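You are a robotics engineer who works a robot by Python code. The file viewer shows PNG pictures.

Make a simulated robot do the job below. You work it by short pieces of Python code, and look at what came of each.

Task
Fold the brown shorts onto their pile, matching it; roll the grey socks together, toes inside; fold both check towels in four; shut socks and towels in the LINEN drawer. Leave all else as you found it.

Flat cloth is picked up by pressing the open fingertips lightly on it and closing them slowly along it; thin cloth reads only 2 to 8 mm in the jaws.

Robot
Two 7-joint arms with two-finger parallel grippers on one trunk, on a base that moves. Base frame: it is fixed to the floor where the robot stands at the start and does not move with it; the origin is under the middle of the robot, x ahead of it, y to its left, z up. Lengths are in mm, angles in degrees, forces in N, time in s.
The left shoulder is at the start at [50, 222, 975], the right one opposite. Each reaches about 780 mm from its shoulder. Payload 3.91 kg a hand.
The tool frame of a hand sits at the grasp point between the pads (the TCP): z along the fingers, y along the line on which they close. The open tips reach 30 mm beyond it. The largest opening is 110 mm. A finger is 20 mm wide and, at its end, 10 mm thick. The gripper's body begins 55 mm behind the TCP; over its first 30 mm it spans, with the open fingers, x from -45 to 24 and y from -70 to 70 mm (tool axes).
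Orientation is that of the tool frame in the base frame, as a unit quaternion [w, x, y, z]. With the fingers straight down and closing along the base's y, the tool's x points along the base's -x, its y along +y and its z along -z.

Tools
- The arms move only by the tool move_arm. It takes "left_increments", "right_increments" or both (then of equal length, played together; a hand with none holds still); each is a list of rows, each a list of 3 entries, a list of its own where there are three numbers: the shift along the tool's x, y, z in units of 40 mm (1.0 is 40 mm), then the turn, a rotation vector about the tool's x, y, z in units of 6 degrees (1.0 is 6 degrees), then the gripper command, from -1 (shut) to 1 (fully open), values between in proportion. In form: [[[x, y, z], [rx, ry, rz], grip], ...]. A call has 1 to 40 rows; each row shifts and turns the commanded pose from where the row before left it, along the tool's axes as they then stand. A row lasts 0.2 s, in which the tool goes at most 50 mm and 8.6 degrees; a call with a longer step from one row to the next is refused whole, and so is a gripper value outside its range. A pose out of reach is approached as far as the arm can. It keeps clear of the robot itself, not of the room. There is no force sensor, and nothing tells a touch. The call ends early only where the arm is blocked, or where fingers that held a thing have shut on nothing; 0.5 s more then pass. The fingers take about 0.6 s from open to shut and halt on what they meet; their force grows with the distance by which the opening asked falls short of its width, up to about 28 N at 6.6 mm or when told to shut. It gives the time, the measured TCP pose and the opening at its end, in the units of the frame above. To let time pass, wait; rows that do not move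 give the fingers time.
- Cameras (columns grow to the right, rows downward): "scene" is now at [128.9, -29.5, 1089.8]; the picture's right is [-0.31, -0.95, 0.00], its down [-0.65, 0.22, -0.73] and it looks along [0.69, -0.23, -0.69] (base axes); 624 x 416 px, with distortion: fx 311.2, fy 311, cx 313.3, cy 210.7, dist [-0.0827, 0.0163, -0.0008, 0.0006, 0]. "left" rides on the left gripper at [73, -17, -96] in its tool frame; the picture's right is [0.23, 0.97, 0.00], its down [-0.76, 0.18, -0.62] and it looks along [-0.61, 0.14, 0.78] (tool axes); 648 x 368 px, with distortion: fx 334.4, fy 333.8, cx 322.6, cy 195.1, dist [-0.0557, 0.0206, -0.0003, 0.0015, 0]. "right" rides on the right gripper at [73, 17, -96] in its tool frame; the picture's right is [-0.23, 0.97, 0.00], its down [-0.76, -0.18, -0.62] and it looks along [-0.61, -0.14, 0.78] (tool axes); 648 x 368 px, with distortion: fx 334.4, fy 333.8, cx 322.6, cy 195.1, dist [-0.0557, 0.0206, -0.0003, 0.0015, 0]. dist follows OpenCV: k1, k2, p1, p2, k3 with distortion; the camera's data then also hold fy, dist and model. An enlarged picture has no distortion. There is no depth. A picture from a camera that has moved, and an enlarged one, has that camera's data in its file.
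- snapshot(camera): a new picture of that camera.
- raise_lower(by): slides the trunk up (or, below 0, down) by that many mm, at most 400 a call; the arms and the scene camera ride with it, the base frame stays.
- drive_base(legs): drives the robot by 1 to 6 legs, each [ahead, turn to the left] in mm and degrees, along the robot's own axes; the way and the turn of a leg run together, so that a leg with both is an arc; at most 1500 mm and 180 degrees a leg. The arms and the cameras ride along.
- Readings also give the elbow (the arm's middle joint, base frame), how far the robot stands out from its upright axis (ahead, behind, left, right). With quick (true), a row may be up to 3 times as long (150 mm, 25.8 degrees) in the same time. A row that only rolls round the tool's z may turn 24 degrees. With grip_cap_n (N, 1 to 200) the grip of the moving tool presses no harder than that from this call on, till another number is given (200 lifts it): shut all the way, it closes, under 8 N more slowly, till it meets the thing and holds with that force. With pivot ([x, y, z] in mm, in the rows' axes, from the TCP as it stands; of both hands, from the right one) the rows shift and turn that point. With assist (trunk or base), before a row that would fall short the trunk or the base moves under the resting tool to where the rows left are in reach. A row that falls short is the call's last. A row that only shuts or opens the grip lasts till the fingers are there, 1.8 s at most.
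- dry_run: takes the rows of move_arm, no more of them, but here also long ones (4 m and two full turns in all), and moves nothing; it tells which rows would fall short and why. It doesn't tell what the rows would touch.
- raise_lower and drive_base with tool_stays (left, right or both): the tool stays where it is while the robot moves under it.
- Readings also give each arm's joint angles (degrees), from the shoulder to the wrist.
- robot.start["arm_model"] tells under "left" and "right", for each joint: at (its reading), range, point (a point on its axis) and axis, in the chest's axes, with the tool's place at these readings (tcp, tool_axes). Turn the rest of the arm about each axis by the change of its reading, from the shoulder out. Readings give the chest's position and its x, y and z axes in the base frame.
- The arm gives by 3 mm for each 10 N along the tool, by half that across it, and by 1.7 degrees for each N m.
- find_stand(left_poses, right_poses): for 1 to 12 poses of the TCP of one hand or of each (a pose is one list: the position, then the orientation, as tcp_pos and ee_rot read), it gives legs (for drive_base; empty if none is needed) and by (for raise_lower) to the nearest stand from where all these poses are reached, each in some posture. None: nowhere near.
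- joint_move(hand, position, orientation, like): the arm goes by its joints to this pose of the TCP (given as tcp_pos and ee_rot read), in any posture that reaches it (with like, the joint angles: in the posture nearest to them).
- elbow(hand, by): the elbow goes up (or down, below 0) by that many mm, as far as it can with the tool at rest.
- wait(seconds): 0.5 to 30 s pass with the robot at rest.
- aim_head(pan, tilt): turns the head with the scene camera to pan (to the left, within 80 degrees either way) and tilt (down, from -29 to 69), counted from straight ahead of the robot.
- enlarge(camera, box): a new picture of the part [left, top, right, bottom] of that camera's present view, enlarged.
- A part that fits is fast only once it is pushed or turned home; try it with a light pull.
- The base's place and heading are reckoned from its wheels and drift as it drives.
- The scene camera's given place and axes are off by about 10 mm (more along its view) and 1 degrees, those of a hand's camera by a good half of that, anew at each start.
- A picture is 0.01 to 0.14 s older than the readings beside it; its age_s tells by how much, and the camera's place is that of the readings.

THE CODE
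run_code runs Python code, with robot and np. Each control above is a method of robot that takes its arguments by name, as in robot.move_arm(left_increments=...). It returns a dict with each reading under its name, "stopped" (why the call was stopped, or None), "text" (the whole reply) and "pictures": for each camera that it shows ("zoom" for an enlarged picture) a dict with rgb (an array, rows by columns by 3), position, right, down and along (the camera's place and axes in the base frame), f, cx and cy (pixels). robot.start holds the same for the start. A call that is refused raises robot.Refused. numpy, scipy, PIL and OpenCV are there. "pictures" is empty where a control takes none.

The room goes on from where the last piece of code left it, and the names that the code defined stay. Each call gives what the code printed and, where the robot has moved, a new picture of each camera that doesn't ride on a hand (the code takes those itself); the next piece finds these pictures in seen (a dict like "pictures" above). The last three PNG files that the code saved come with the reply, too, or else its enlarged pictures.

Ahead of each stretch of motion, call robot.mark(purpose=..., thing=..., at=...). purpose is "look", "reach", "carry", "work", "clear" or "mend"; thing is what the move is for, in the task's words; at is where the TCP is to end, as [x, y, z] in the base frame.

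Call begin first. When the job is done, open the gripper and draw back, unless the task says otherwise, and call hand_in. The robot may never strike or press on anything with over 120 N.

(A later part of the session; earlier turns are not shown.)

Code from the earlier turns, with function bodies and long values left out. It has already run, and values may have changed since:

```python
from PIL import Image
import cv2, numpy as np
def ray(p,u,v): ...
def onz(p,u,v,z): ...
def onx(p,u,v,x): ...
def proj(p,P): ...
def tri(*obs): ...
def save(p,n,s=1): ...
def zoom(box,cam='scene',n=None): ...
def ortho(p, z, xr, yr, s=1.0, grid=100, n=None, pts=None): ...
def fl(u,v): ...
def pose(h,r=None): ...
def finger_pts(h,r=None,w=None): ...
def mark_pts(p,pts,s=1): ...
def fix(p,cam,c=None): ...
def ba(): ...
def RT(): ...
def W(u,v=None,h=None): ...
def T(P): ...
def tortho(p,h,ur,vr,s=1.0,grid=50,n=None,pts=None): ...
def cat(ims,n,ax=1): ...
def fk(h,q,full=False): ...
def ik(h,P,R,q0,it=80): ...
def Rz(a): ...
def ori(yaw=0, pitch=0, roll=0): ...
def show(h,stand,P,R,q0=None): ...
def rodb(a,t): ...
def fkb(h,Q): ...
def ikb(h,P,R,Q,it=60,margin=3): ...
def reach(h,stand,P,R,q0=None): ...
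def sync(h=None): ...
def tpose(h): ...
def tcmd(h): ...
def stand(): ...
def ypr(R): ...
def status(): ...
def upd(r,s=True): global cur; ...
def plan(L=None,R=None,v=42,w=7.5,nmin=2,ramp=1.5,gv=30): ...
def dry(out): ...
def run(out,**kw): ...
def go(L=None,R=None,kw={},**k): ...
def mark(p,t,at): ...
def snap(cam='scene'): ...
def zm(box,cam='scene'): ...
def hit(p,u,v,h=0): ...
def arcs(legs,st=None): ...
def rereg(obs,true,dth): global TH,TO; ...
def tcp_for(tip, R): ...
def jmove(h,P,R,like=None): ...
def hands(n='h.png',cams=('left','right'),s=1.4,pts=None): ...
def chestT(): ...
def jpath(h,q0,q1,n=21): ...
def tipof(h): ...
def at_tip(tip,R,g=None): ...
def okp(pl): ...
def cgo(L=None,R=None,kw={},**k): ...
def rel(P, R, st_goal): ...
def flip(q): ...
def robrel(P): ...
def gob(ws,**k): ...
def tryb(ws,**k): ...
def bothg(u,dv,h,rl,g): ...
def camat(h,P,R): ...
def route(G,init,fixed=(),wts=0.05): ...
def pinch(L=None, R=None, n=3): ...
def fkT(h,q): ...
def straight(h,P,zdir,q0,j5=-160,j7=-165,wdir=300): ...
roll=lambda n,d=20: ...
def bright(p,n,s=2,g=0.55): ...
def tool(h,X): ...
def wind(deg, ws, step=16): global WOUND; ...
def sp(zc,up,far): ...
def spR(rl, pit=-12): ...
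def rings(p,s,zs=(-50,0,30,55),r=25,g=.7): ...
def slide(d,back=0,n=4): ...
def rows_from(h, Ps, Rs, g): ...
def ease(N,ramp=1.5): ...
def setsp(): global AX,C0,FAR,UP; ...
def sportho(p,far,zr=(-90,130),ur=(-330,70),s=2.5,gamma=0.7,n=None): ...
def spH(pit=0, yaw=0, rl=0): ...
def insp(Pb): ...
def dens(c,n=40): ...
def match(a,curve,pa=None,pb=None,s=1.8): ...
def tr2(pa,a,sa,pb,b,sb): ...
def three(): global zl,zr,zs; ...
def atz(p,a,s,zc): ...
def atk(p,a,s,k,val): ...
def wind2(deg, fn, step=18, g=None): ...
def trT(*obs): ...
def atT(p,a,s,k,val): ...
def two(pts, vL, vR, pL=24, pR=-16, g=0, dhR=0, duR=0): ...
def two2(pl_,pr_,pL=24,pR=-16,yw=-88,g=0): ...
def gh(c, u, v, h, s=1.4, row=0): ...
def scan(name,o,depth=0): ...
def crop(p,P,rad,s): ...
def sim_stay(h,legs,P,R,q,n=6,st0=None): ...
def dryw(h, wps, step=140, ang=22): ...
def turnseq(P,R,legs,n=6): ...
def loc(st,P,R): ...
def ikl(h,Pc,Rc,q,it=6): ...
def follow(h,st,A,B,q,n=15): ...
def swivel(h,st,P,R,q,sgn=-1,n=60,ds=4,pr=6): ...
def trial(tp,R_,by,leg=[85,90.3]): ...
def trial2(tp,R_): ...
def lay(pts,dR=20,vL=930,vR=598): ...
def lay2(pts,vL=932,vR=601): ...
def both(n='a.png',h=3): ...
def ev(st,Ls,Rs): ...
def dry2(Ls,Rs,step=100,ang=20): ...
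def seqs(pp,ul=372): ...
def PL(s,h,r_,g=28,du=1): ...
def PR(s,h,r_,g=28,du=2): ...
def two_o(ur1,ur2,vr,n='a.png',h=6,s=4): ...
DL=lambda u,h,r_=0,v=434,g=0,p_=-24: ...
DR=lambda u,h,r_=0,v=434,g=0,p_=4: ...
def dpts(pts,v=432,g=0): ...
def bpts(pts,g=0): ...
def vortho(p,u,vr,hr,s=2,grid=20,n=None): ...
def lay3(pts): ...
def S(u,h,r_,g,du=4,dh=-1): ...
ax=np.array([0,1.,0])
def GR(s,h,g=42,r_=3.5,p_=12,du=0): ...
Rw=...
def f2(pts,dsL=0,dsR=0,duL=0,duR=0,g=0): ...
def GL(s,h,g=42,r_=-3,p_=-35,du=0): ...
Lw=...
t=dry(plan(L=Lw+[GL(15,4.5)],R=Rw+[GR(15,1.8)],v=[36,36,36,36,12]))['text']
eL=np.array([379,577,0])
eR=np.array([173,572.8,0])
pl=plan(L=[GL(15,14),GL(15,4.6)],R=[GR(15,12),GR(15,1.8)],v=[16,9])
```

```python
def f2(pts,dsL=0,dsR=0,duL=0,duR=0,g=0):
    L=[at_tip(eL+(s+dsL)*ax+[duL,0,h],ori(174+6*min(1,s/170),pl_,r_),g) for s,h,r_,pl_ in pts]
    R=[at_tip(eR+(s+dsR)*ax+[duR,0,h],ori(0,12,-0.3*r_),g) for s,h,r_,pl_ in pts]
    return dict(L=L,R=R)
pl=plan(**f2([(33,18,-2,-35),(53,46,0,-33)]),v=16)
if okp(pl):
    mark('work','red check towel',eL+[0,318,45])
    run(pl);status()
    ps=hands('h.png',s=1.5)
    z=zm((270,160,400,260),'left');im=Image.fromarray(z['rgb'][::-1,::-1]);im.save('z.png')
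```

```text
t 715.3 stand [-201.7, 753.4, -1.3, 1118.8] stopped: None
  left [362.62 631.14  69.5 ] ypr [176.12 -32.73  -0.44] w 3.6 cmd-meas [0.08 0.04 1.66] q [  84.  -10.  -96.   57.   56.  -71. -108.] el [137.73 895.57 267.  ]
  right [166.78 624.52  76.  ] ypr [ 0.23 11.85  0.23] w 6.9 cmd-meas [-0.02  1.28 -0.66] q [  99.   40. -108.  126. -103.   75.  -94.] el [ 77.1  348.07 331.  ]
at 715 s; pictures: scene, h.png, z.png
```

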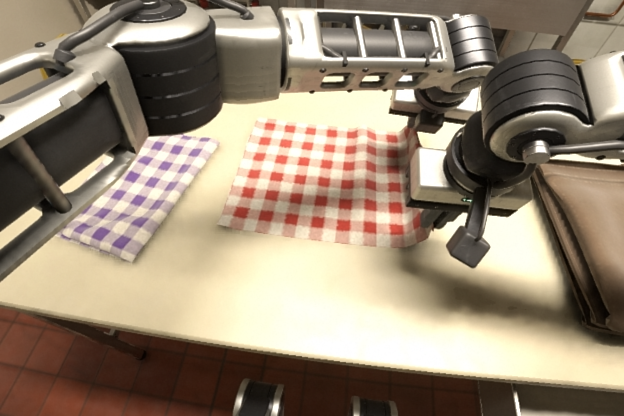

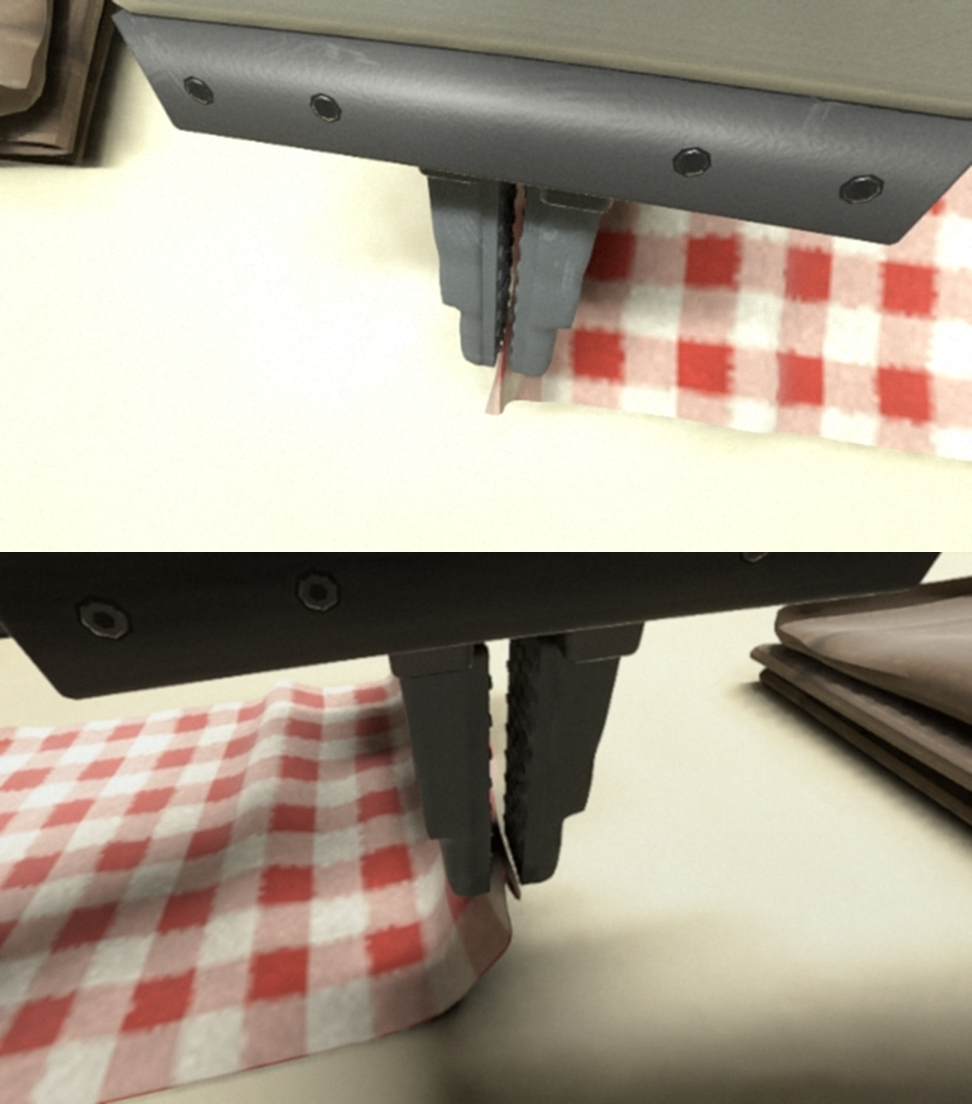

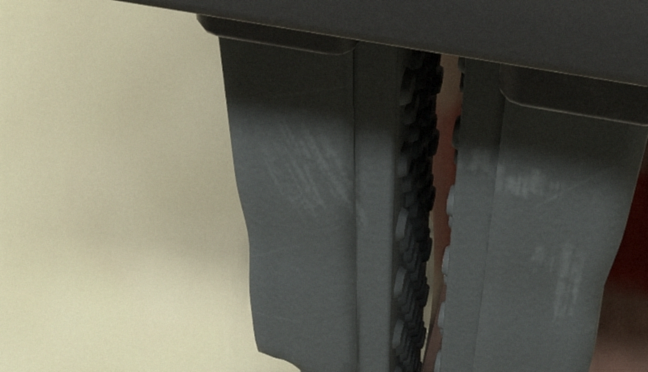

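```python
z=zm((260,70,390,150),'left');Image.fromarray(z['rgb'][::-1,::-1]).resize((1100,625),Image.LANCZOS).save('z.png')
z2=zm((350,105,450,170));save(z2,'z2.png',1.6)
z3=zm((370,215,500,295),'right');Image.fromarray(z3['rgb'][::-1,::-1]).resize((1100,625),Image.LANCZOS).save('z3.png')
```

```text
at 715 s; pictures: z.png, z2.png, z3.png
```

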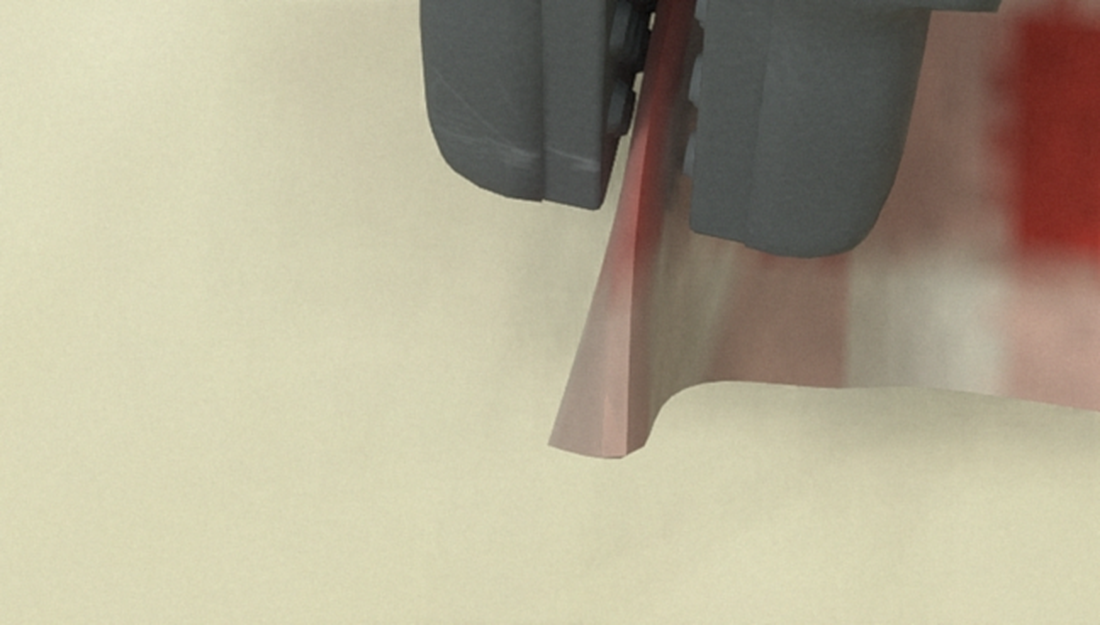

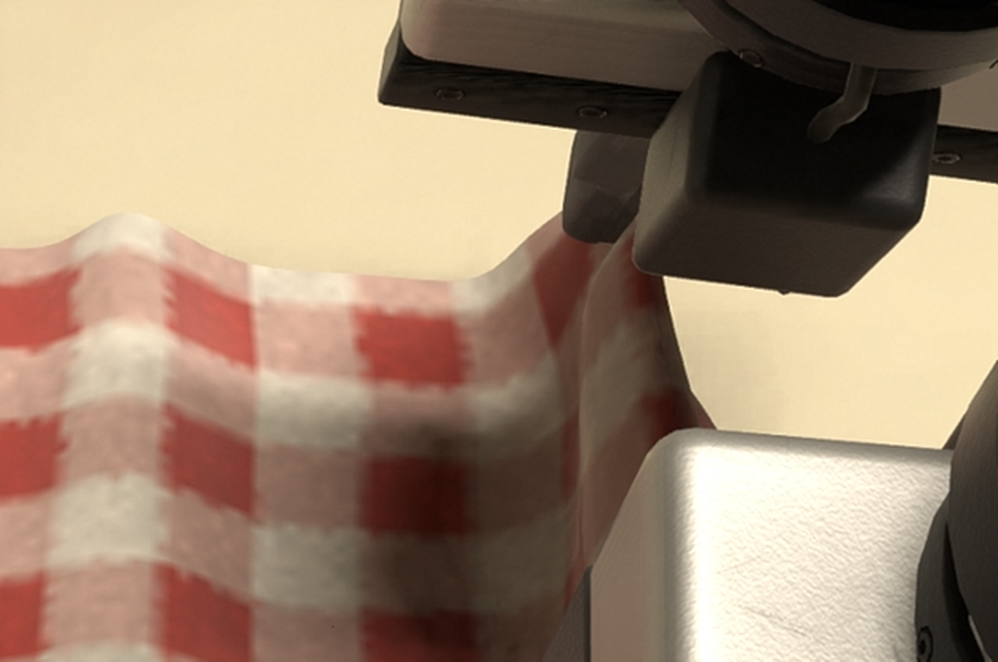

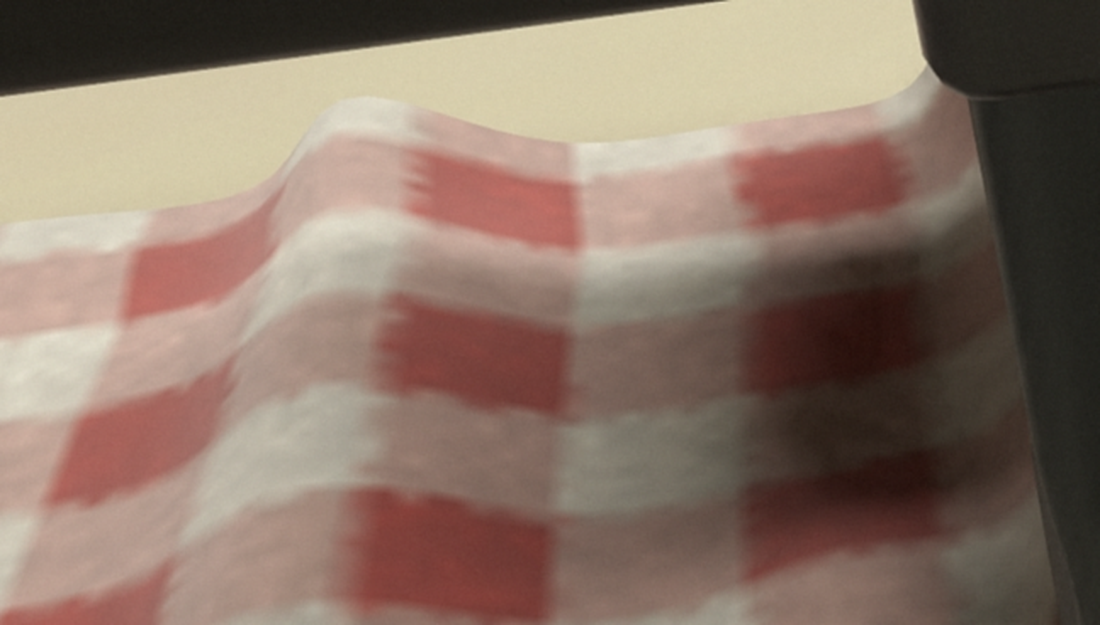

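```python
pl=plan(**f2([(82,80,2,-31)]),v=16)
if okp(pl):
    run(pl);status()
    ps=hands('h.png',s=1.5)
    z=zm((260,70,420,170),'left');Image.fromarray(z['rgb'][::-1,::-1]).resize((1100,688),Image.LANCZOS).save('z.png')
    z2=zm((330,95,470,190));save(z2,'z2.png',1.6)
```

```text
t 716.6 stand [-201.7, 753.4, -1.3, 1118.7] stopped: None
  left [363.64 661.51 104.2 ] ypr [176.85 -30.82   1.92] w 3.6 cmd-meas [-0.02 -0.77  1.5 ] q [  87.   -2.  -92.   66.   60.  -74. -108.] el [146.9  934.82 283.  ]
  right [166.73 654.59 109.8 ] ypr [ 0.24 11.94 -0.8 ] w 6.9 cmd-meas [ 0.03  0.52 -0.46] q [ 102.   34. -103.  123.  -97.   79.  -91.] el [ 92.52 375.24 349.  ]
at 717 s; pictures: scene, h.png, z.png, z2.png
```

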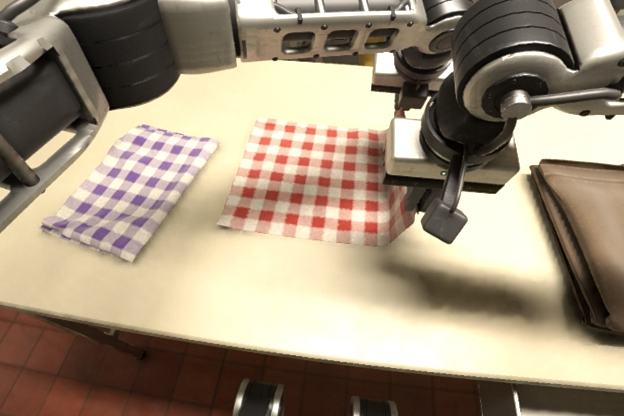

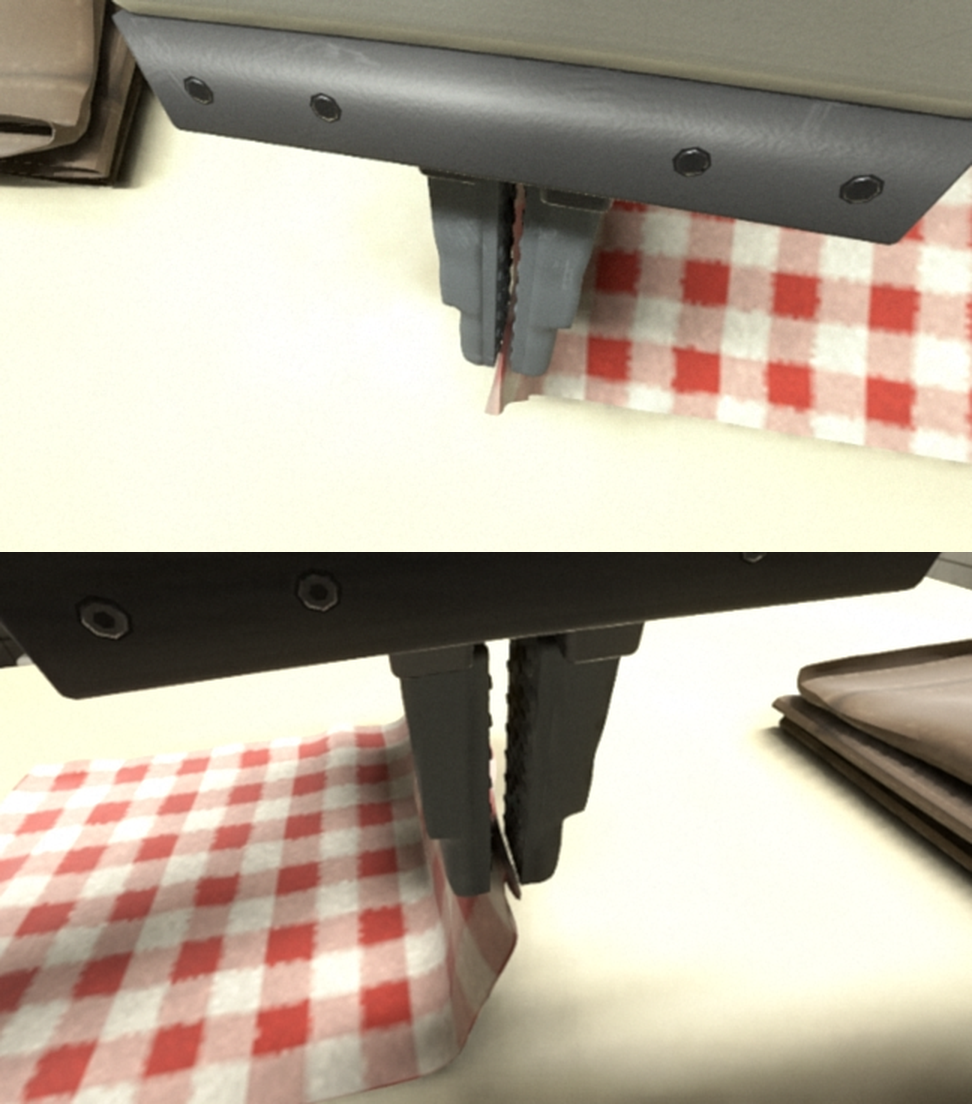

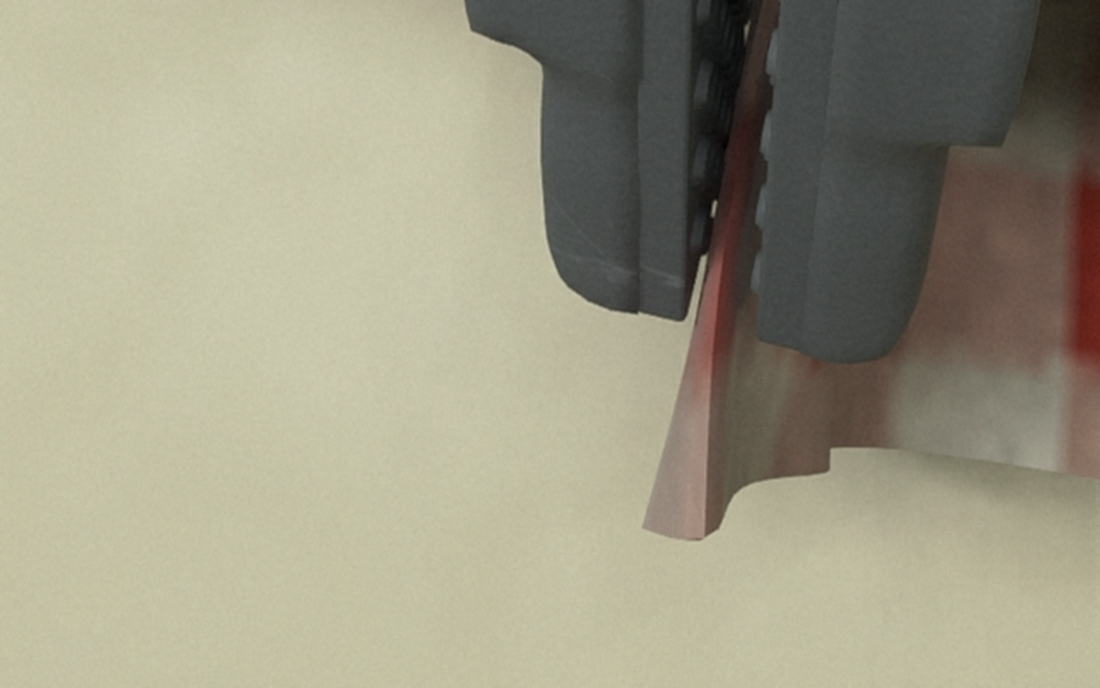

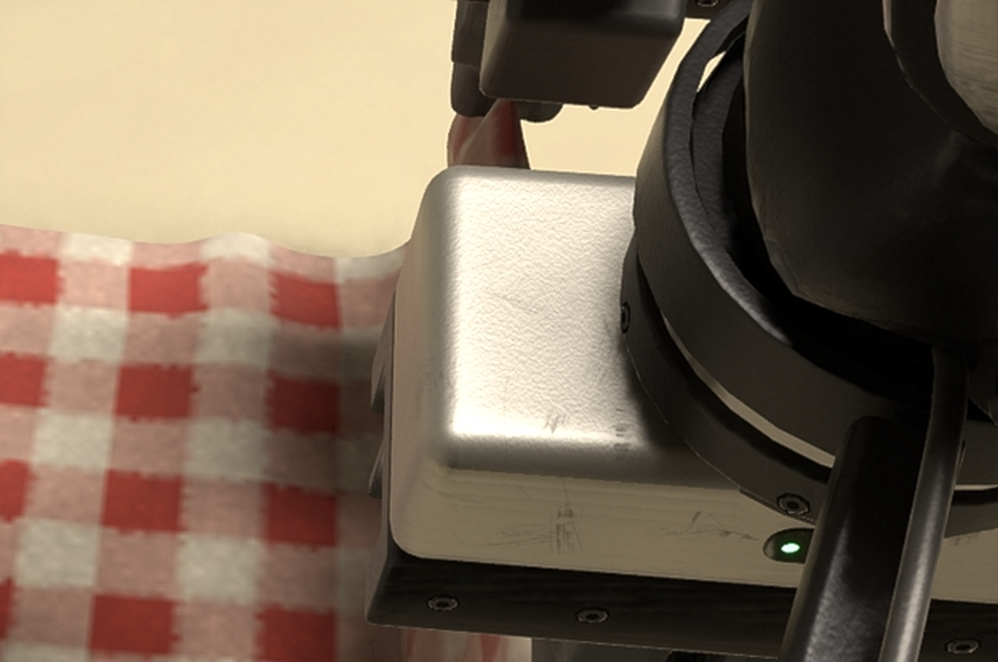

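```python
F=[(118,112,4,-28),(172,150,8,-26),(224,116,12,-24),(286,66,16,-24),(304,41,18,-24)]
pl=plan(**f2(F),v=[24,24,24,24,16])
if okp(pl):
    run(pl);status()
    p=snap('scene');save(p,'a.png',2)
    ps=hands('h.png',s=1.5)
    two_o((300,420),(130,240),(820,970),n='o.png',h=4,s=5)
```

```text
t 719.9 stand [-201.7, 753.4, -1.3, 1118.6] stopped: None
  left [365.99 889.25  65.9 ] ypr [-179.9   -23.83   17.58] w 3.6 cmd-meas [0.81 0.22 1.17] q [  76.   41.  -83.   90.   71.  -60. -124.] el [  87.12 1147.59  245.  ]
  right [165.56 878.75  70.5 ] ypr [ 0.35 11.65 -5.24] w 6.9 cmd-meas [ 1.2   0.81 -0.29] q [  97.  -14. -104.   83.  -93.   81.  -85.] el [126.24 616.07 326.  ]
at 720 s; pictures: scene, a.png, h.png, o.png
```

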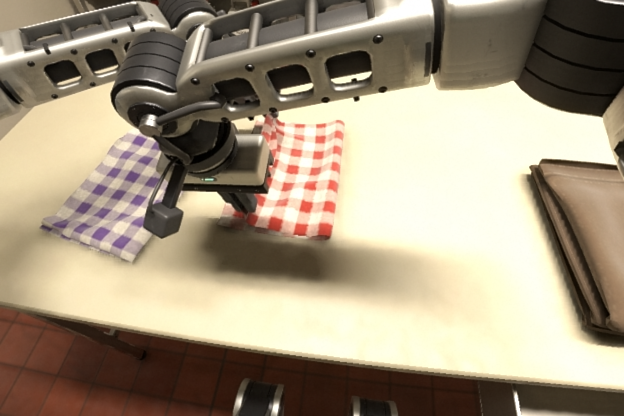

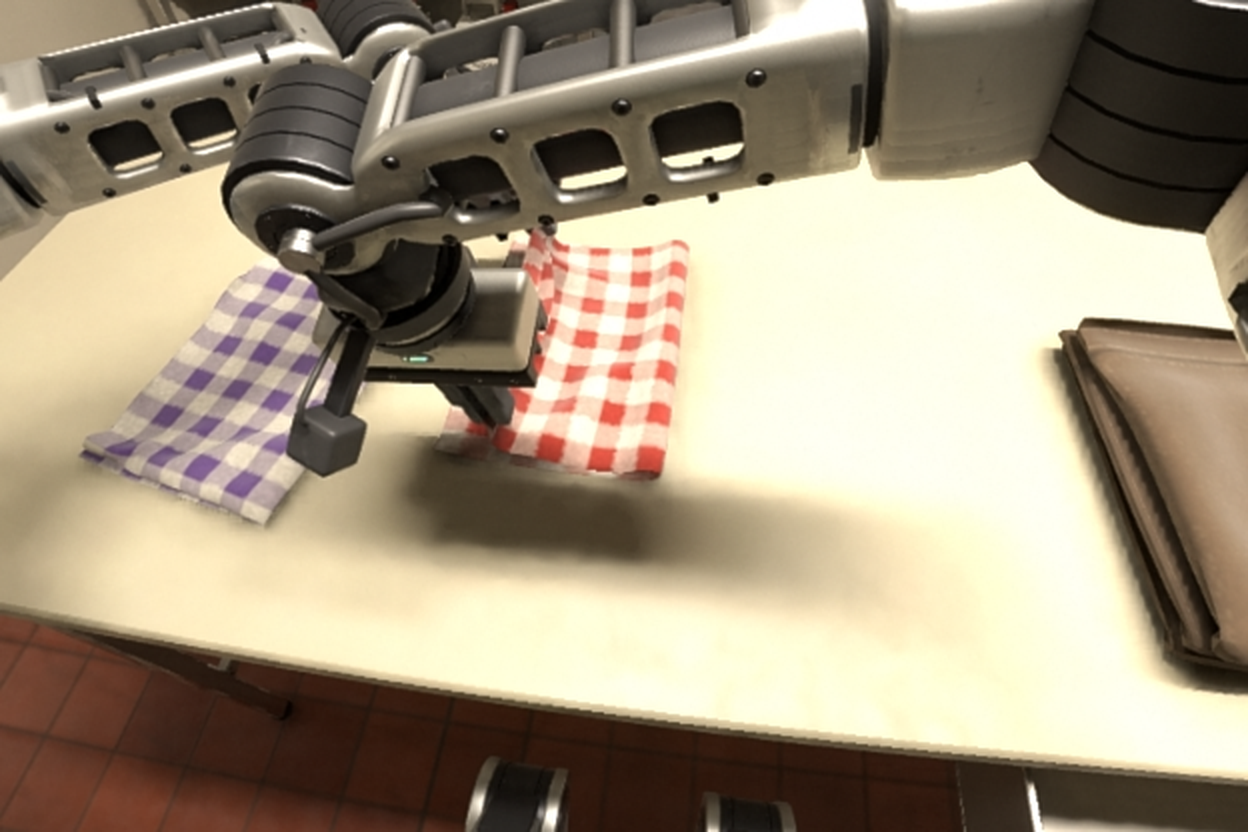

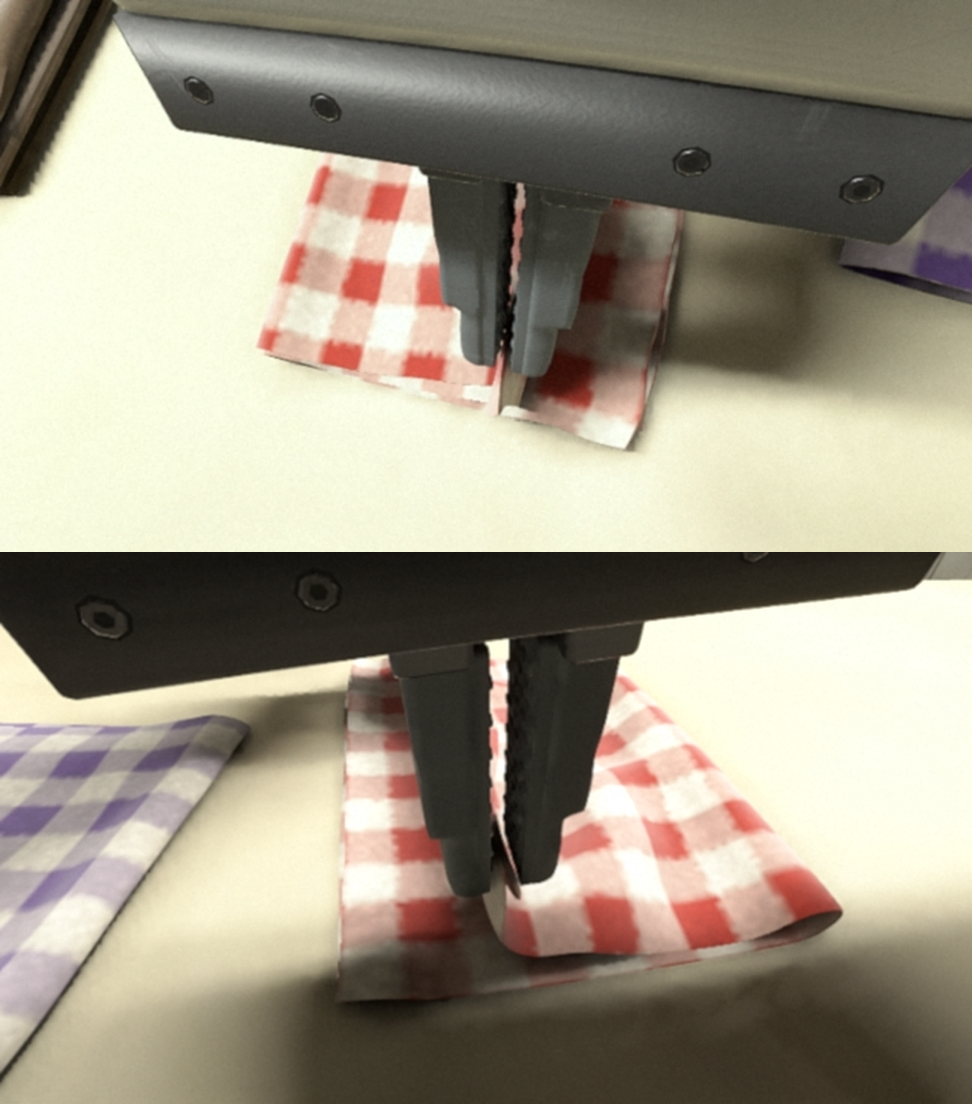

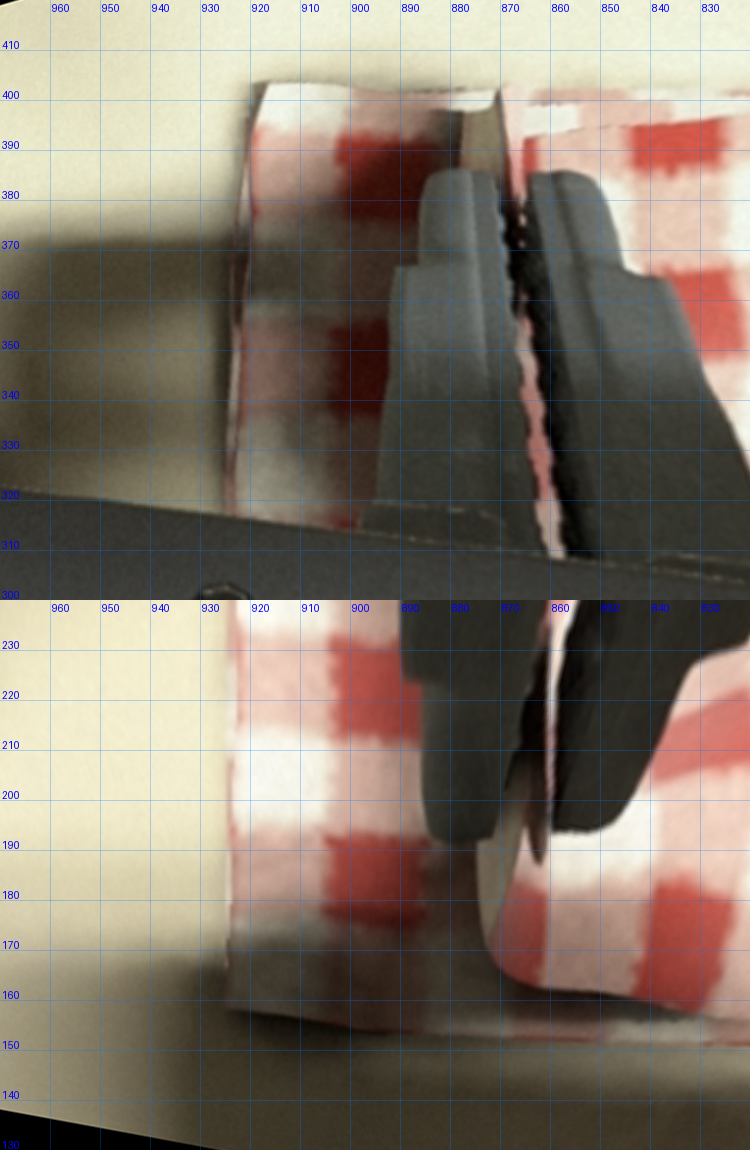

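```python
def PL(s,h,r_,g=28,du=1): return at_tip(eL+s*ax+[du,0,h],ori(180,-24,r_),g)
def PR(s,h,r_,g=28,du=-1): return at_tip(eR+s*ax+[du,0,h],ori(0,12,r_),g)
pl=plan(L=[PL(311,19,18,0)],R=[PR(314,16,-5,0)],v=14)
if okp(pl):
    run(pl)
    pl=plan(L=[PL(320,20,10,28)],R=[PR(323,17,-1,28)],v=10,gv=10,ramp=0.5)
    if okp(pl): run(pl)
    status()
    ps=hands('h.png',s=1.5)
    two_o((300,420),(130,240),(820,970),n='o.png',h=6,s=5)
```

```text
t 722.4 stand [-201.7, 753.4, -1.2, 1118.6] stopped: None
  left [367.2  902.78  45.6 ] ypr [-179.69  -23.63    9.81] w 28.1 cmd-meas [ 0.6  -1.02  1.39] q [  77.   39.  -86.   88.   66.  -64. -124.] el [  92.47 1140.42  244.  ]
  right [164.79 895.38  46.7 ] ypr [ 0.35 11.71 -0.83] w 27.7 cmd-meas [ 0.97  0.93 -0.36] q [  93.  -15. -106.   81.  -96.   76.  -83.] el [125.53 620.01 310.  ]
at 723 s; pictures: scene, h.png, o.png
```

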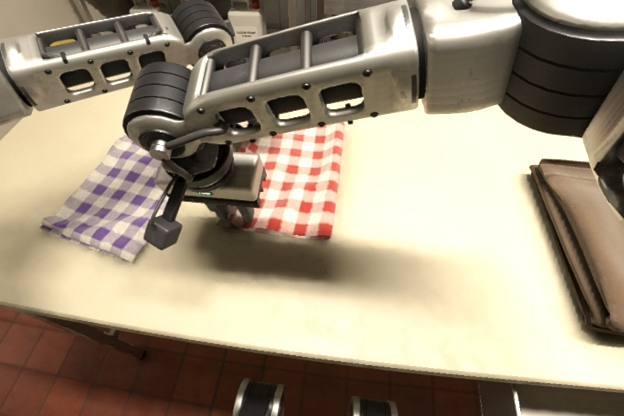

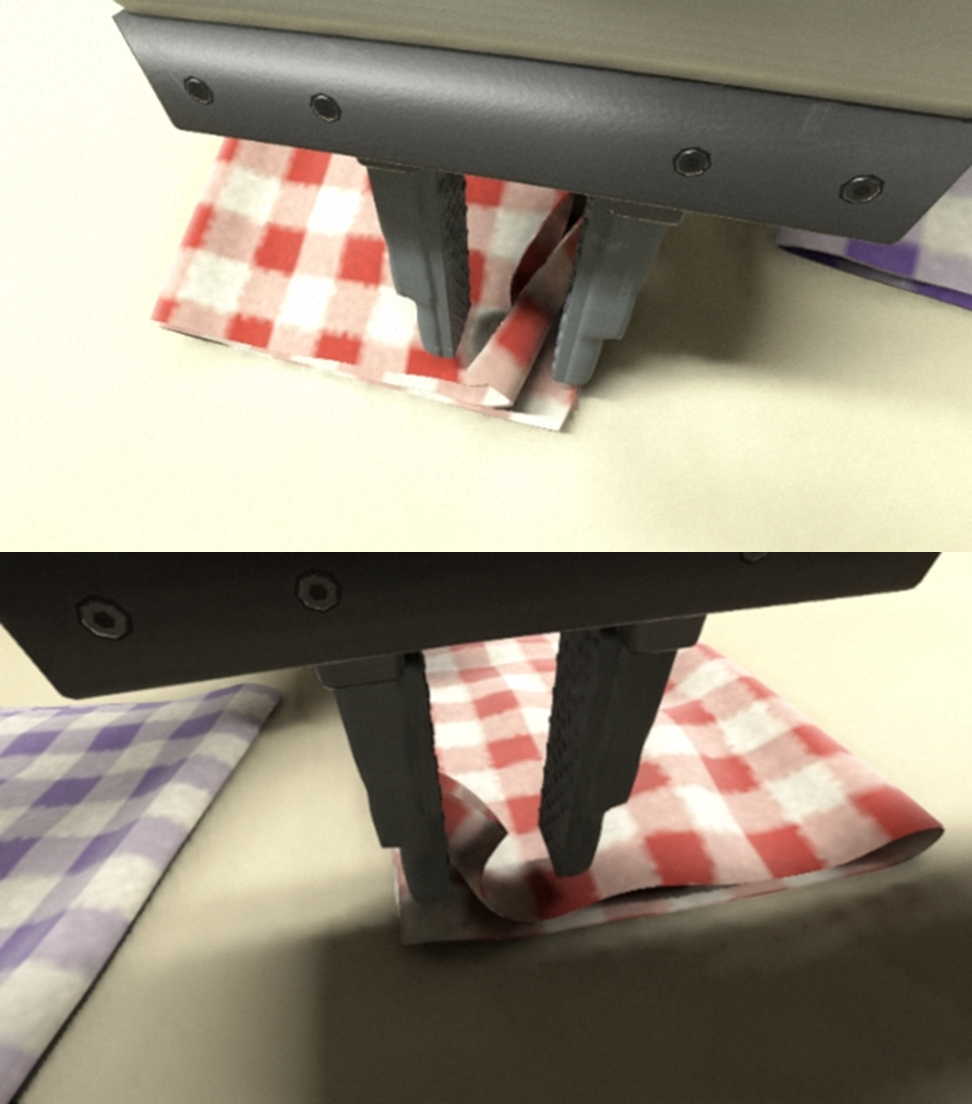

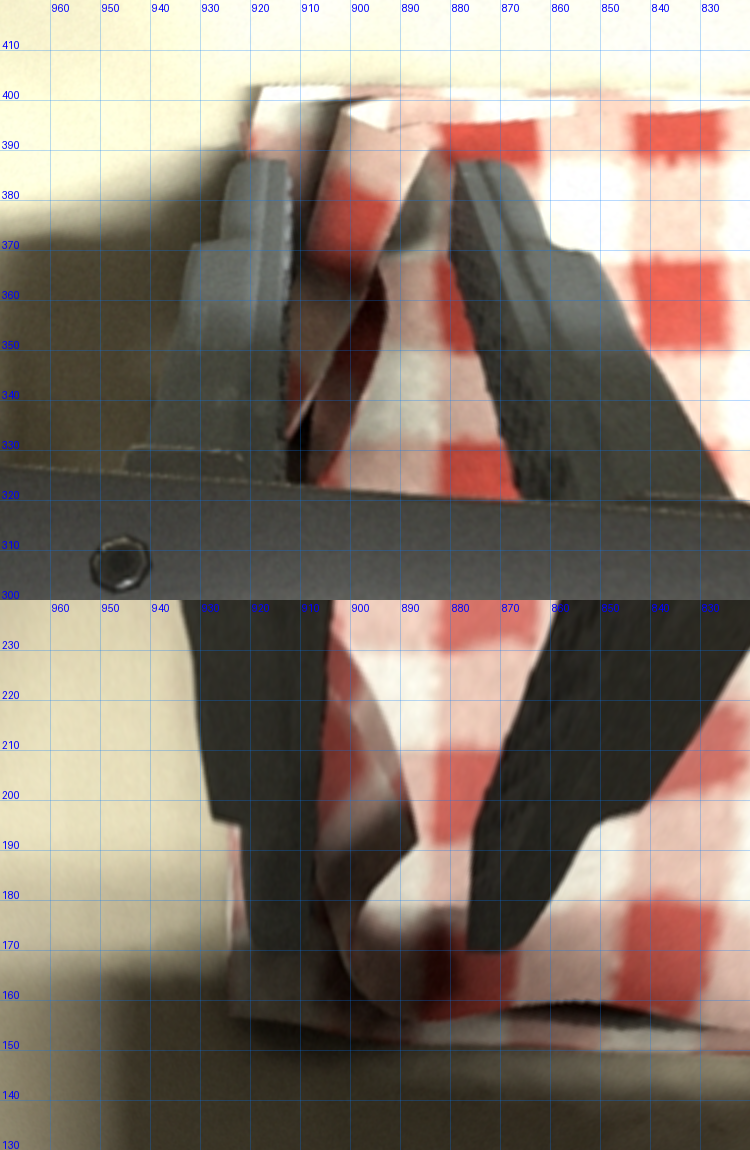

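```python
pl=plan(L=[PL(328,17,-2),PL(345,16.5,-6),PL(364,17,-6),PL(376,42,-4)],R=[PR(331,15,3),PR(348,14.5,6),PR(367,15,6),PR(378,42,4)],v=[8,10,10,18],ramp=1)
if okp(pl):
    mark('work','red check towel',eL+[0,376,72])
    run(pl);status()
    ps=hands('h.png',s=1.5)
    two_o((300,420),(130,240),(820,970),n='o.png',h=6,s=5)
```

```text
t 724.7 stand [-201.7, 753.4, -1.3, 1118.7] stopped: None
  left [367.22 951.05  68.7 ] ypr [-179.93  -23.52   -4.12] w 28.1 cmd-meas [0.58 0.03 0.64] q [  83.   40.  -90.   89.   64.  -74. -126.] el [  93.55 1145.7   270.  ]
  right [165.23 948.1   72.3 ] ypr [ 0.39 11.87  4.03] w 27.7 cmd-meas [ 0.53  0.66 -1.03] q [  94.  -22. -102.   72.  -95.   75.  -86.] el [113.75 651.42 312.  ]
at 725 s; pictures: scene, h.png, o.png
```

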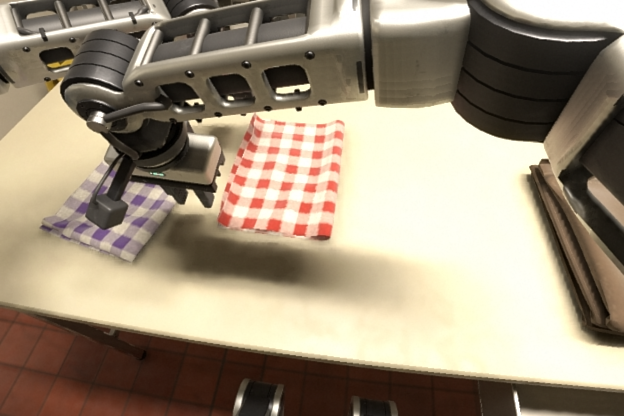

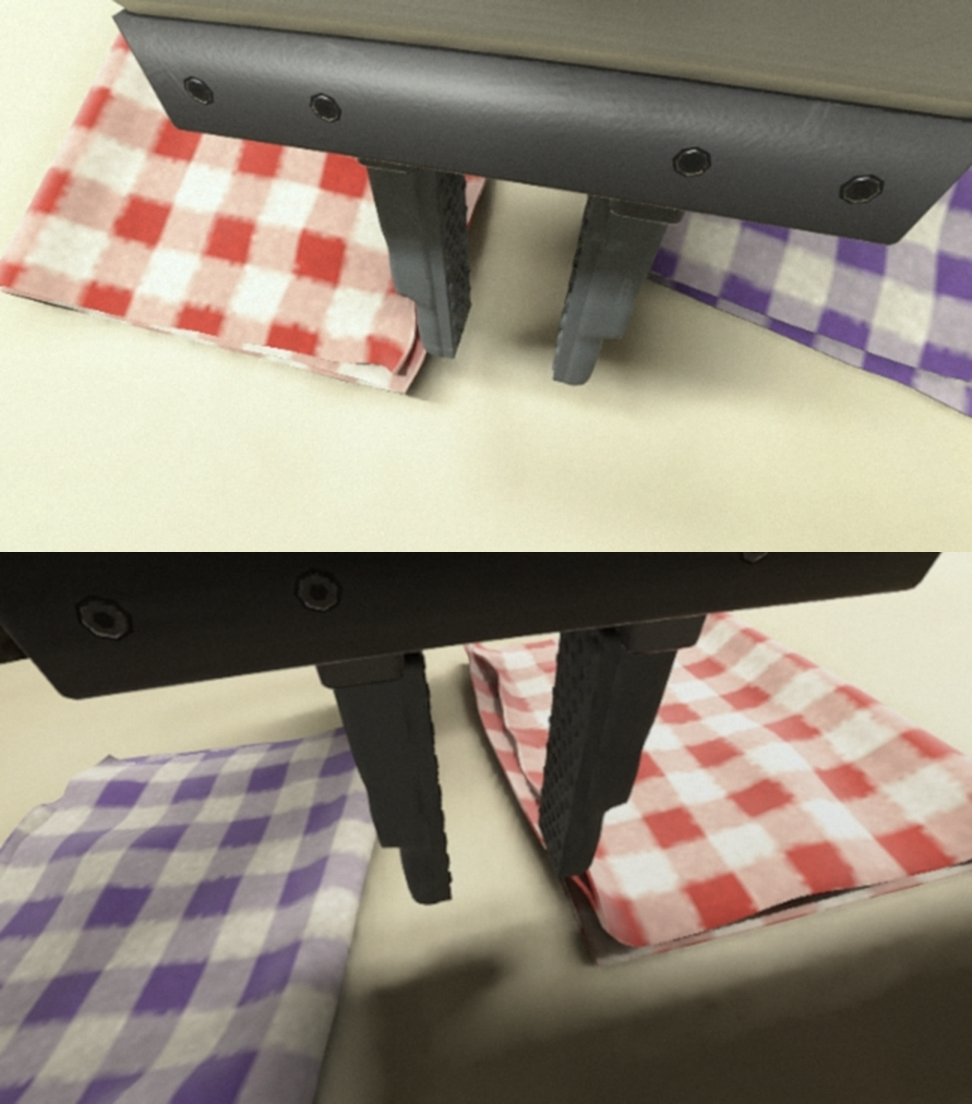

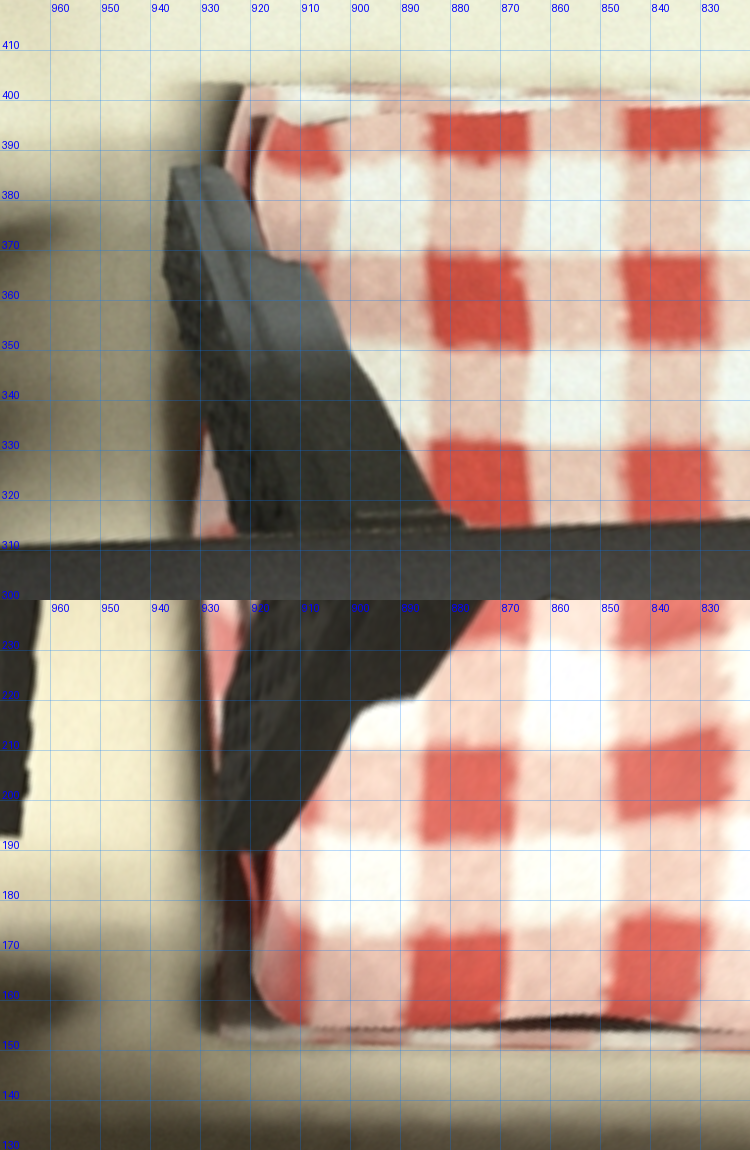

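```python
z=zm((195,100,375,255));save(z,'z.png',1.6)
tortho(z,8,(120,430),(710,960),3,20,n='o.png')
```

```text
at 725 s; pictures: z.png, o.png
```

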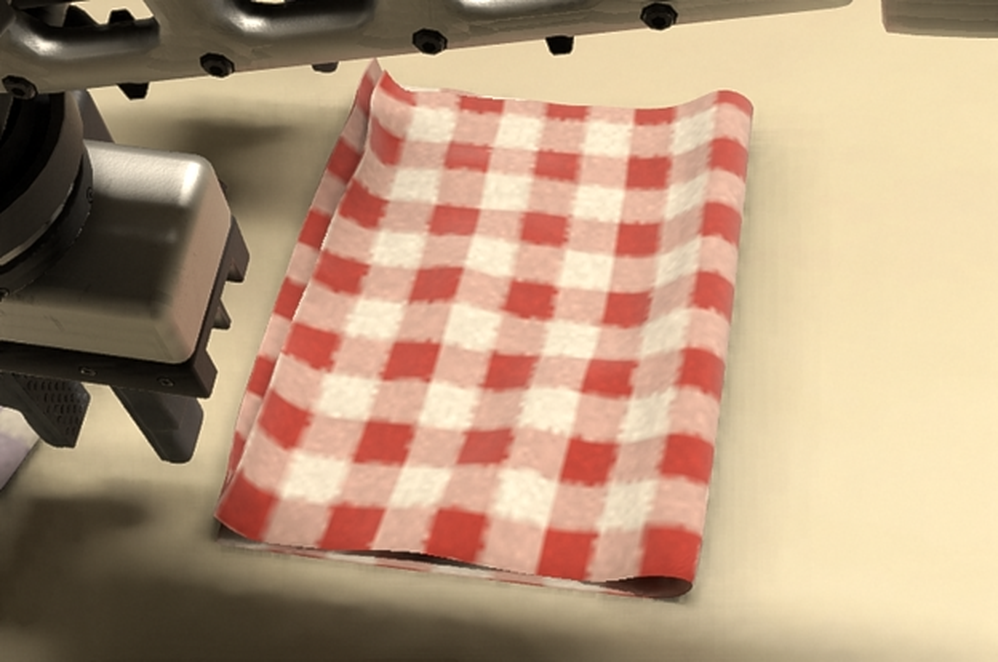

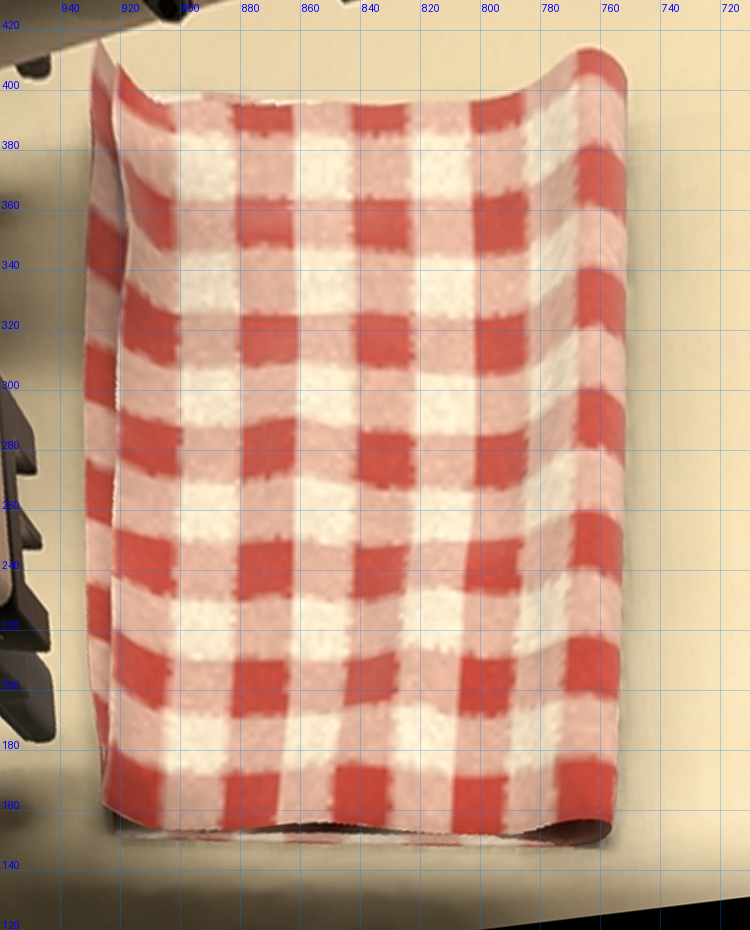

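```python
def relz(w,G):
    P,R=rel(w[0],w[1],G);return (P+[0,0,stand()[3]-G[3]],R)+tuple(w[2:])
PLp,PRp=8,-20
def HH(u,h,r_,g,vL,vR,pl_=None,pr_=None): return at_tip((u,vL,h),ori(-90,PLp if pl_ is None else pl_,r_),g),at_tip((u,vR,h),ori(-90,PRp if pr_ is None else pr_,r_),g)
def TW(u,v,h,a,sp=121,r_=0,g=0):
    # pair about centre (u,v), turned by a from the table's axes
    M=Rz(a);c=np.array([u,v,h],float)
    return at_tip(c+M@[0,sp/2,0],M@ori(-90,PLp,r_),g),at_tip(c-M@[0,sp/2,0],M@ori(-90,PRp,r_),g)
def test(S1,G,full=True):
    seq=[(at_tip((300,930,70),ori(225,-8,8),10),at_tip((60,860,70),ori(-45,-4,12),10))]
    seq+=[HH(185,9,22,0,904,783),HH(5,9,22,0,904,783),HH(-17,-14,60,50,904,783),HH(-3,5,60,0,904,783),HH(20,160,35,0,904,783),HH(30,315,10,0,904,783)]
    seq=[(relz(a,S1),relz(b,S1)) for a,b in seq]
    if full:
        s2=[TW(-90,310,200,G[2]/2),TW(-18,320,72,0,r_=25),TW(-130,320,-30,0,r_=12),TW(-240,320,-143,0,r_=-10)]
        seq+=[(relz(a,G),relz(b,G)) for a,b in s2]
    return dry2([a for a,b in seq],[b for a,b in seq],step=130,ang=24)
for S1,G in [((-450,753,0,1119),(-205,752,-75,1119)),((-450,753,0,1170),(-205,752,-75,1170)),((-490,753,0,1119),(-205,752,-90,1119)),((-490,753,0,1119),(-205,752,-60,1119))]:
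    print(S1,G,test(S1,G))
```

```text
(-450, 753, 0, 1119) (-205, 752, -75, 1119) ([2, 4, 6, 8, 9, 11, 13, 15, 17, 19, 21], 'left hand would fall short: row 2, 3 (row 2: the arm is stretched; short by 64.0 mm and 17.0 degrees; another posture of the arm reaches the last pose; with assist the robot looks for a place from which the rows are in reach)\nright hand would fall short: row 8, 9 (row 8: joint 5 at its end (1 is at the shoulder); short by 18.0 mm and 13.0 degrees; another posture of the arm reaches the last pose; with assist the robot looks for a place from which the rows are in reach)')
(-450, 753, 0, 1170) (-205, 752, -75, 1170) ([2, 4, 6, 8, 9, 11, 13, 15, 17, 19, 21], 'left hand would fall short: row 2, 3 (row 2: the arm is stretched; short by 66.0 mm and 17.0 degrees; another posture of the arm reaches the last pose; with assist the robot looks for a place from which the rows are in reach)\nright hand would fall short: row 8, 9, 10 (row 8: joint 5 at its end (1 is at the shoulder); short by 25.0 mm and 19.0 degrees; another posture of the arm reaches the last pose; with assist the robot looks for a place from which the rows are in reach)')
(-490, 753, 0, 1119) (-205, 752, -90, 1119) ([2, 4, 6, 8, 9, 11, 13, 15, 18, 20, 22], 'left hand would fall short: row 2, 3, 4 (row 2: the arm is stretched; short by 101.0 mm and 21.0 degrees; another posture of the arm reaches the last pose; with assist the robot looks for a place from which the rows are in reach)\nright hand would fall short: row 8, 9, 18, 19, 20, 21, 22 (row 8: joint 5 at its end (1 is at the shoulder); short by 16.0 mm and 12.0 degrees; the last pose is in reach with the trunk moved by -100.0 mm; with assist the robot looks for a place from which the rows are in reach)')
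(-490, 753, 0, 1119) (-205, 752, -60, 1119) ([2, 4, 6, 8, 9, 11, 13, 16, 18, 20, 22], 'left hand would fall short: row 2, 3, 4 (row 2: the arm is stretched; short by 101.0 mm and 21.0 degrees; another posture of the arm reaches the last pose; with assist the robot looks for a place from which the rows are in reach)\nright hand would fall short: row 8, 9 (row 8: joint 5 at its end (1 is at the shoulder); short by 16.0 mm and 12.0 degrees; another posture of the arm reaches the last pose; with assist the robot looks for a place from which the rows are in reach)')
at 725 s; pictures: scene
```

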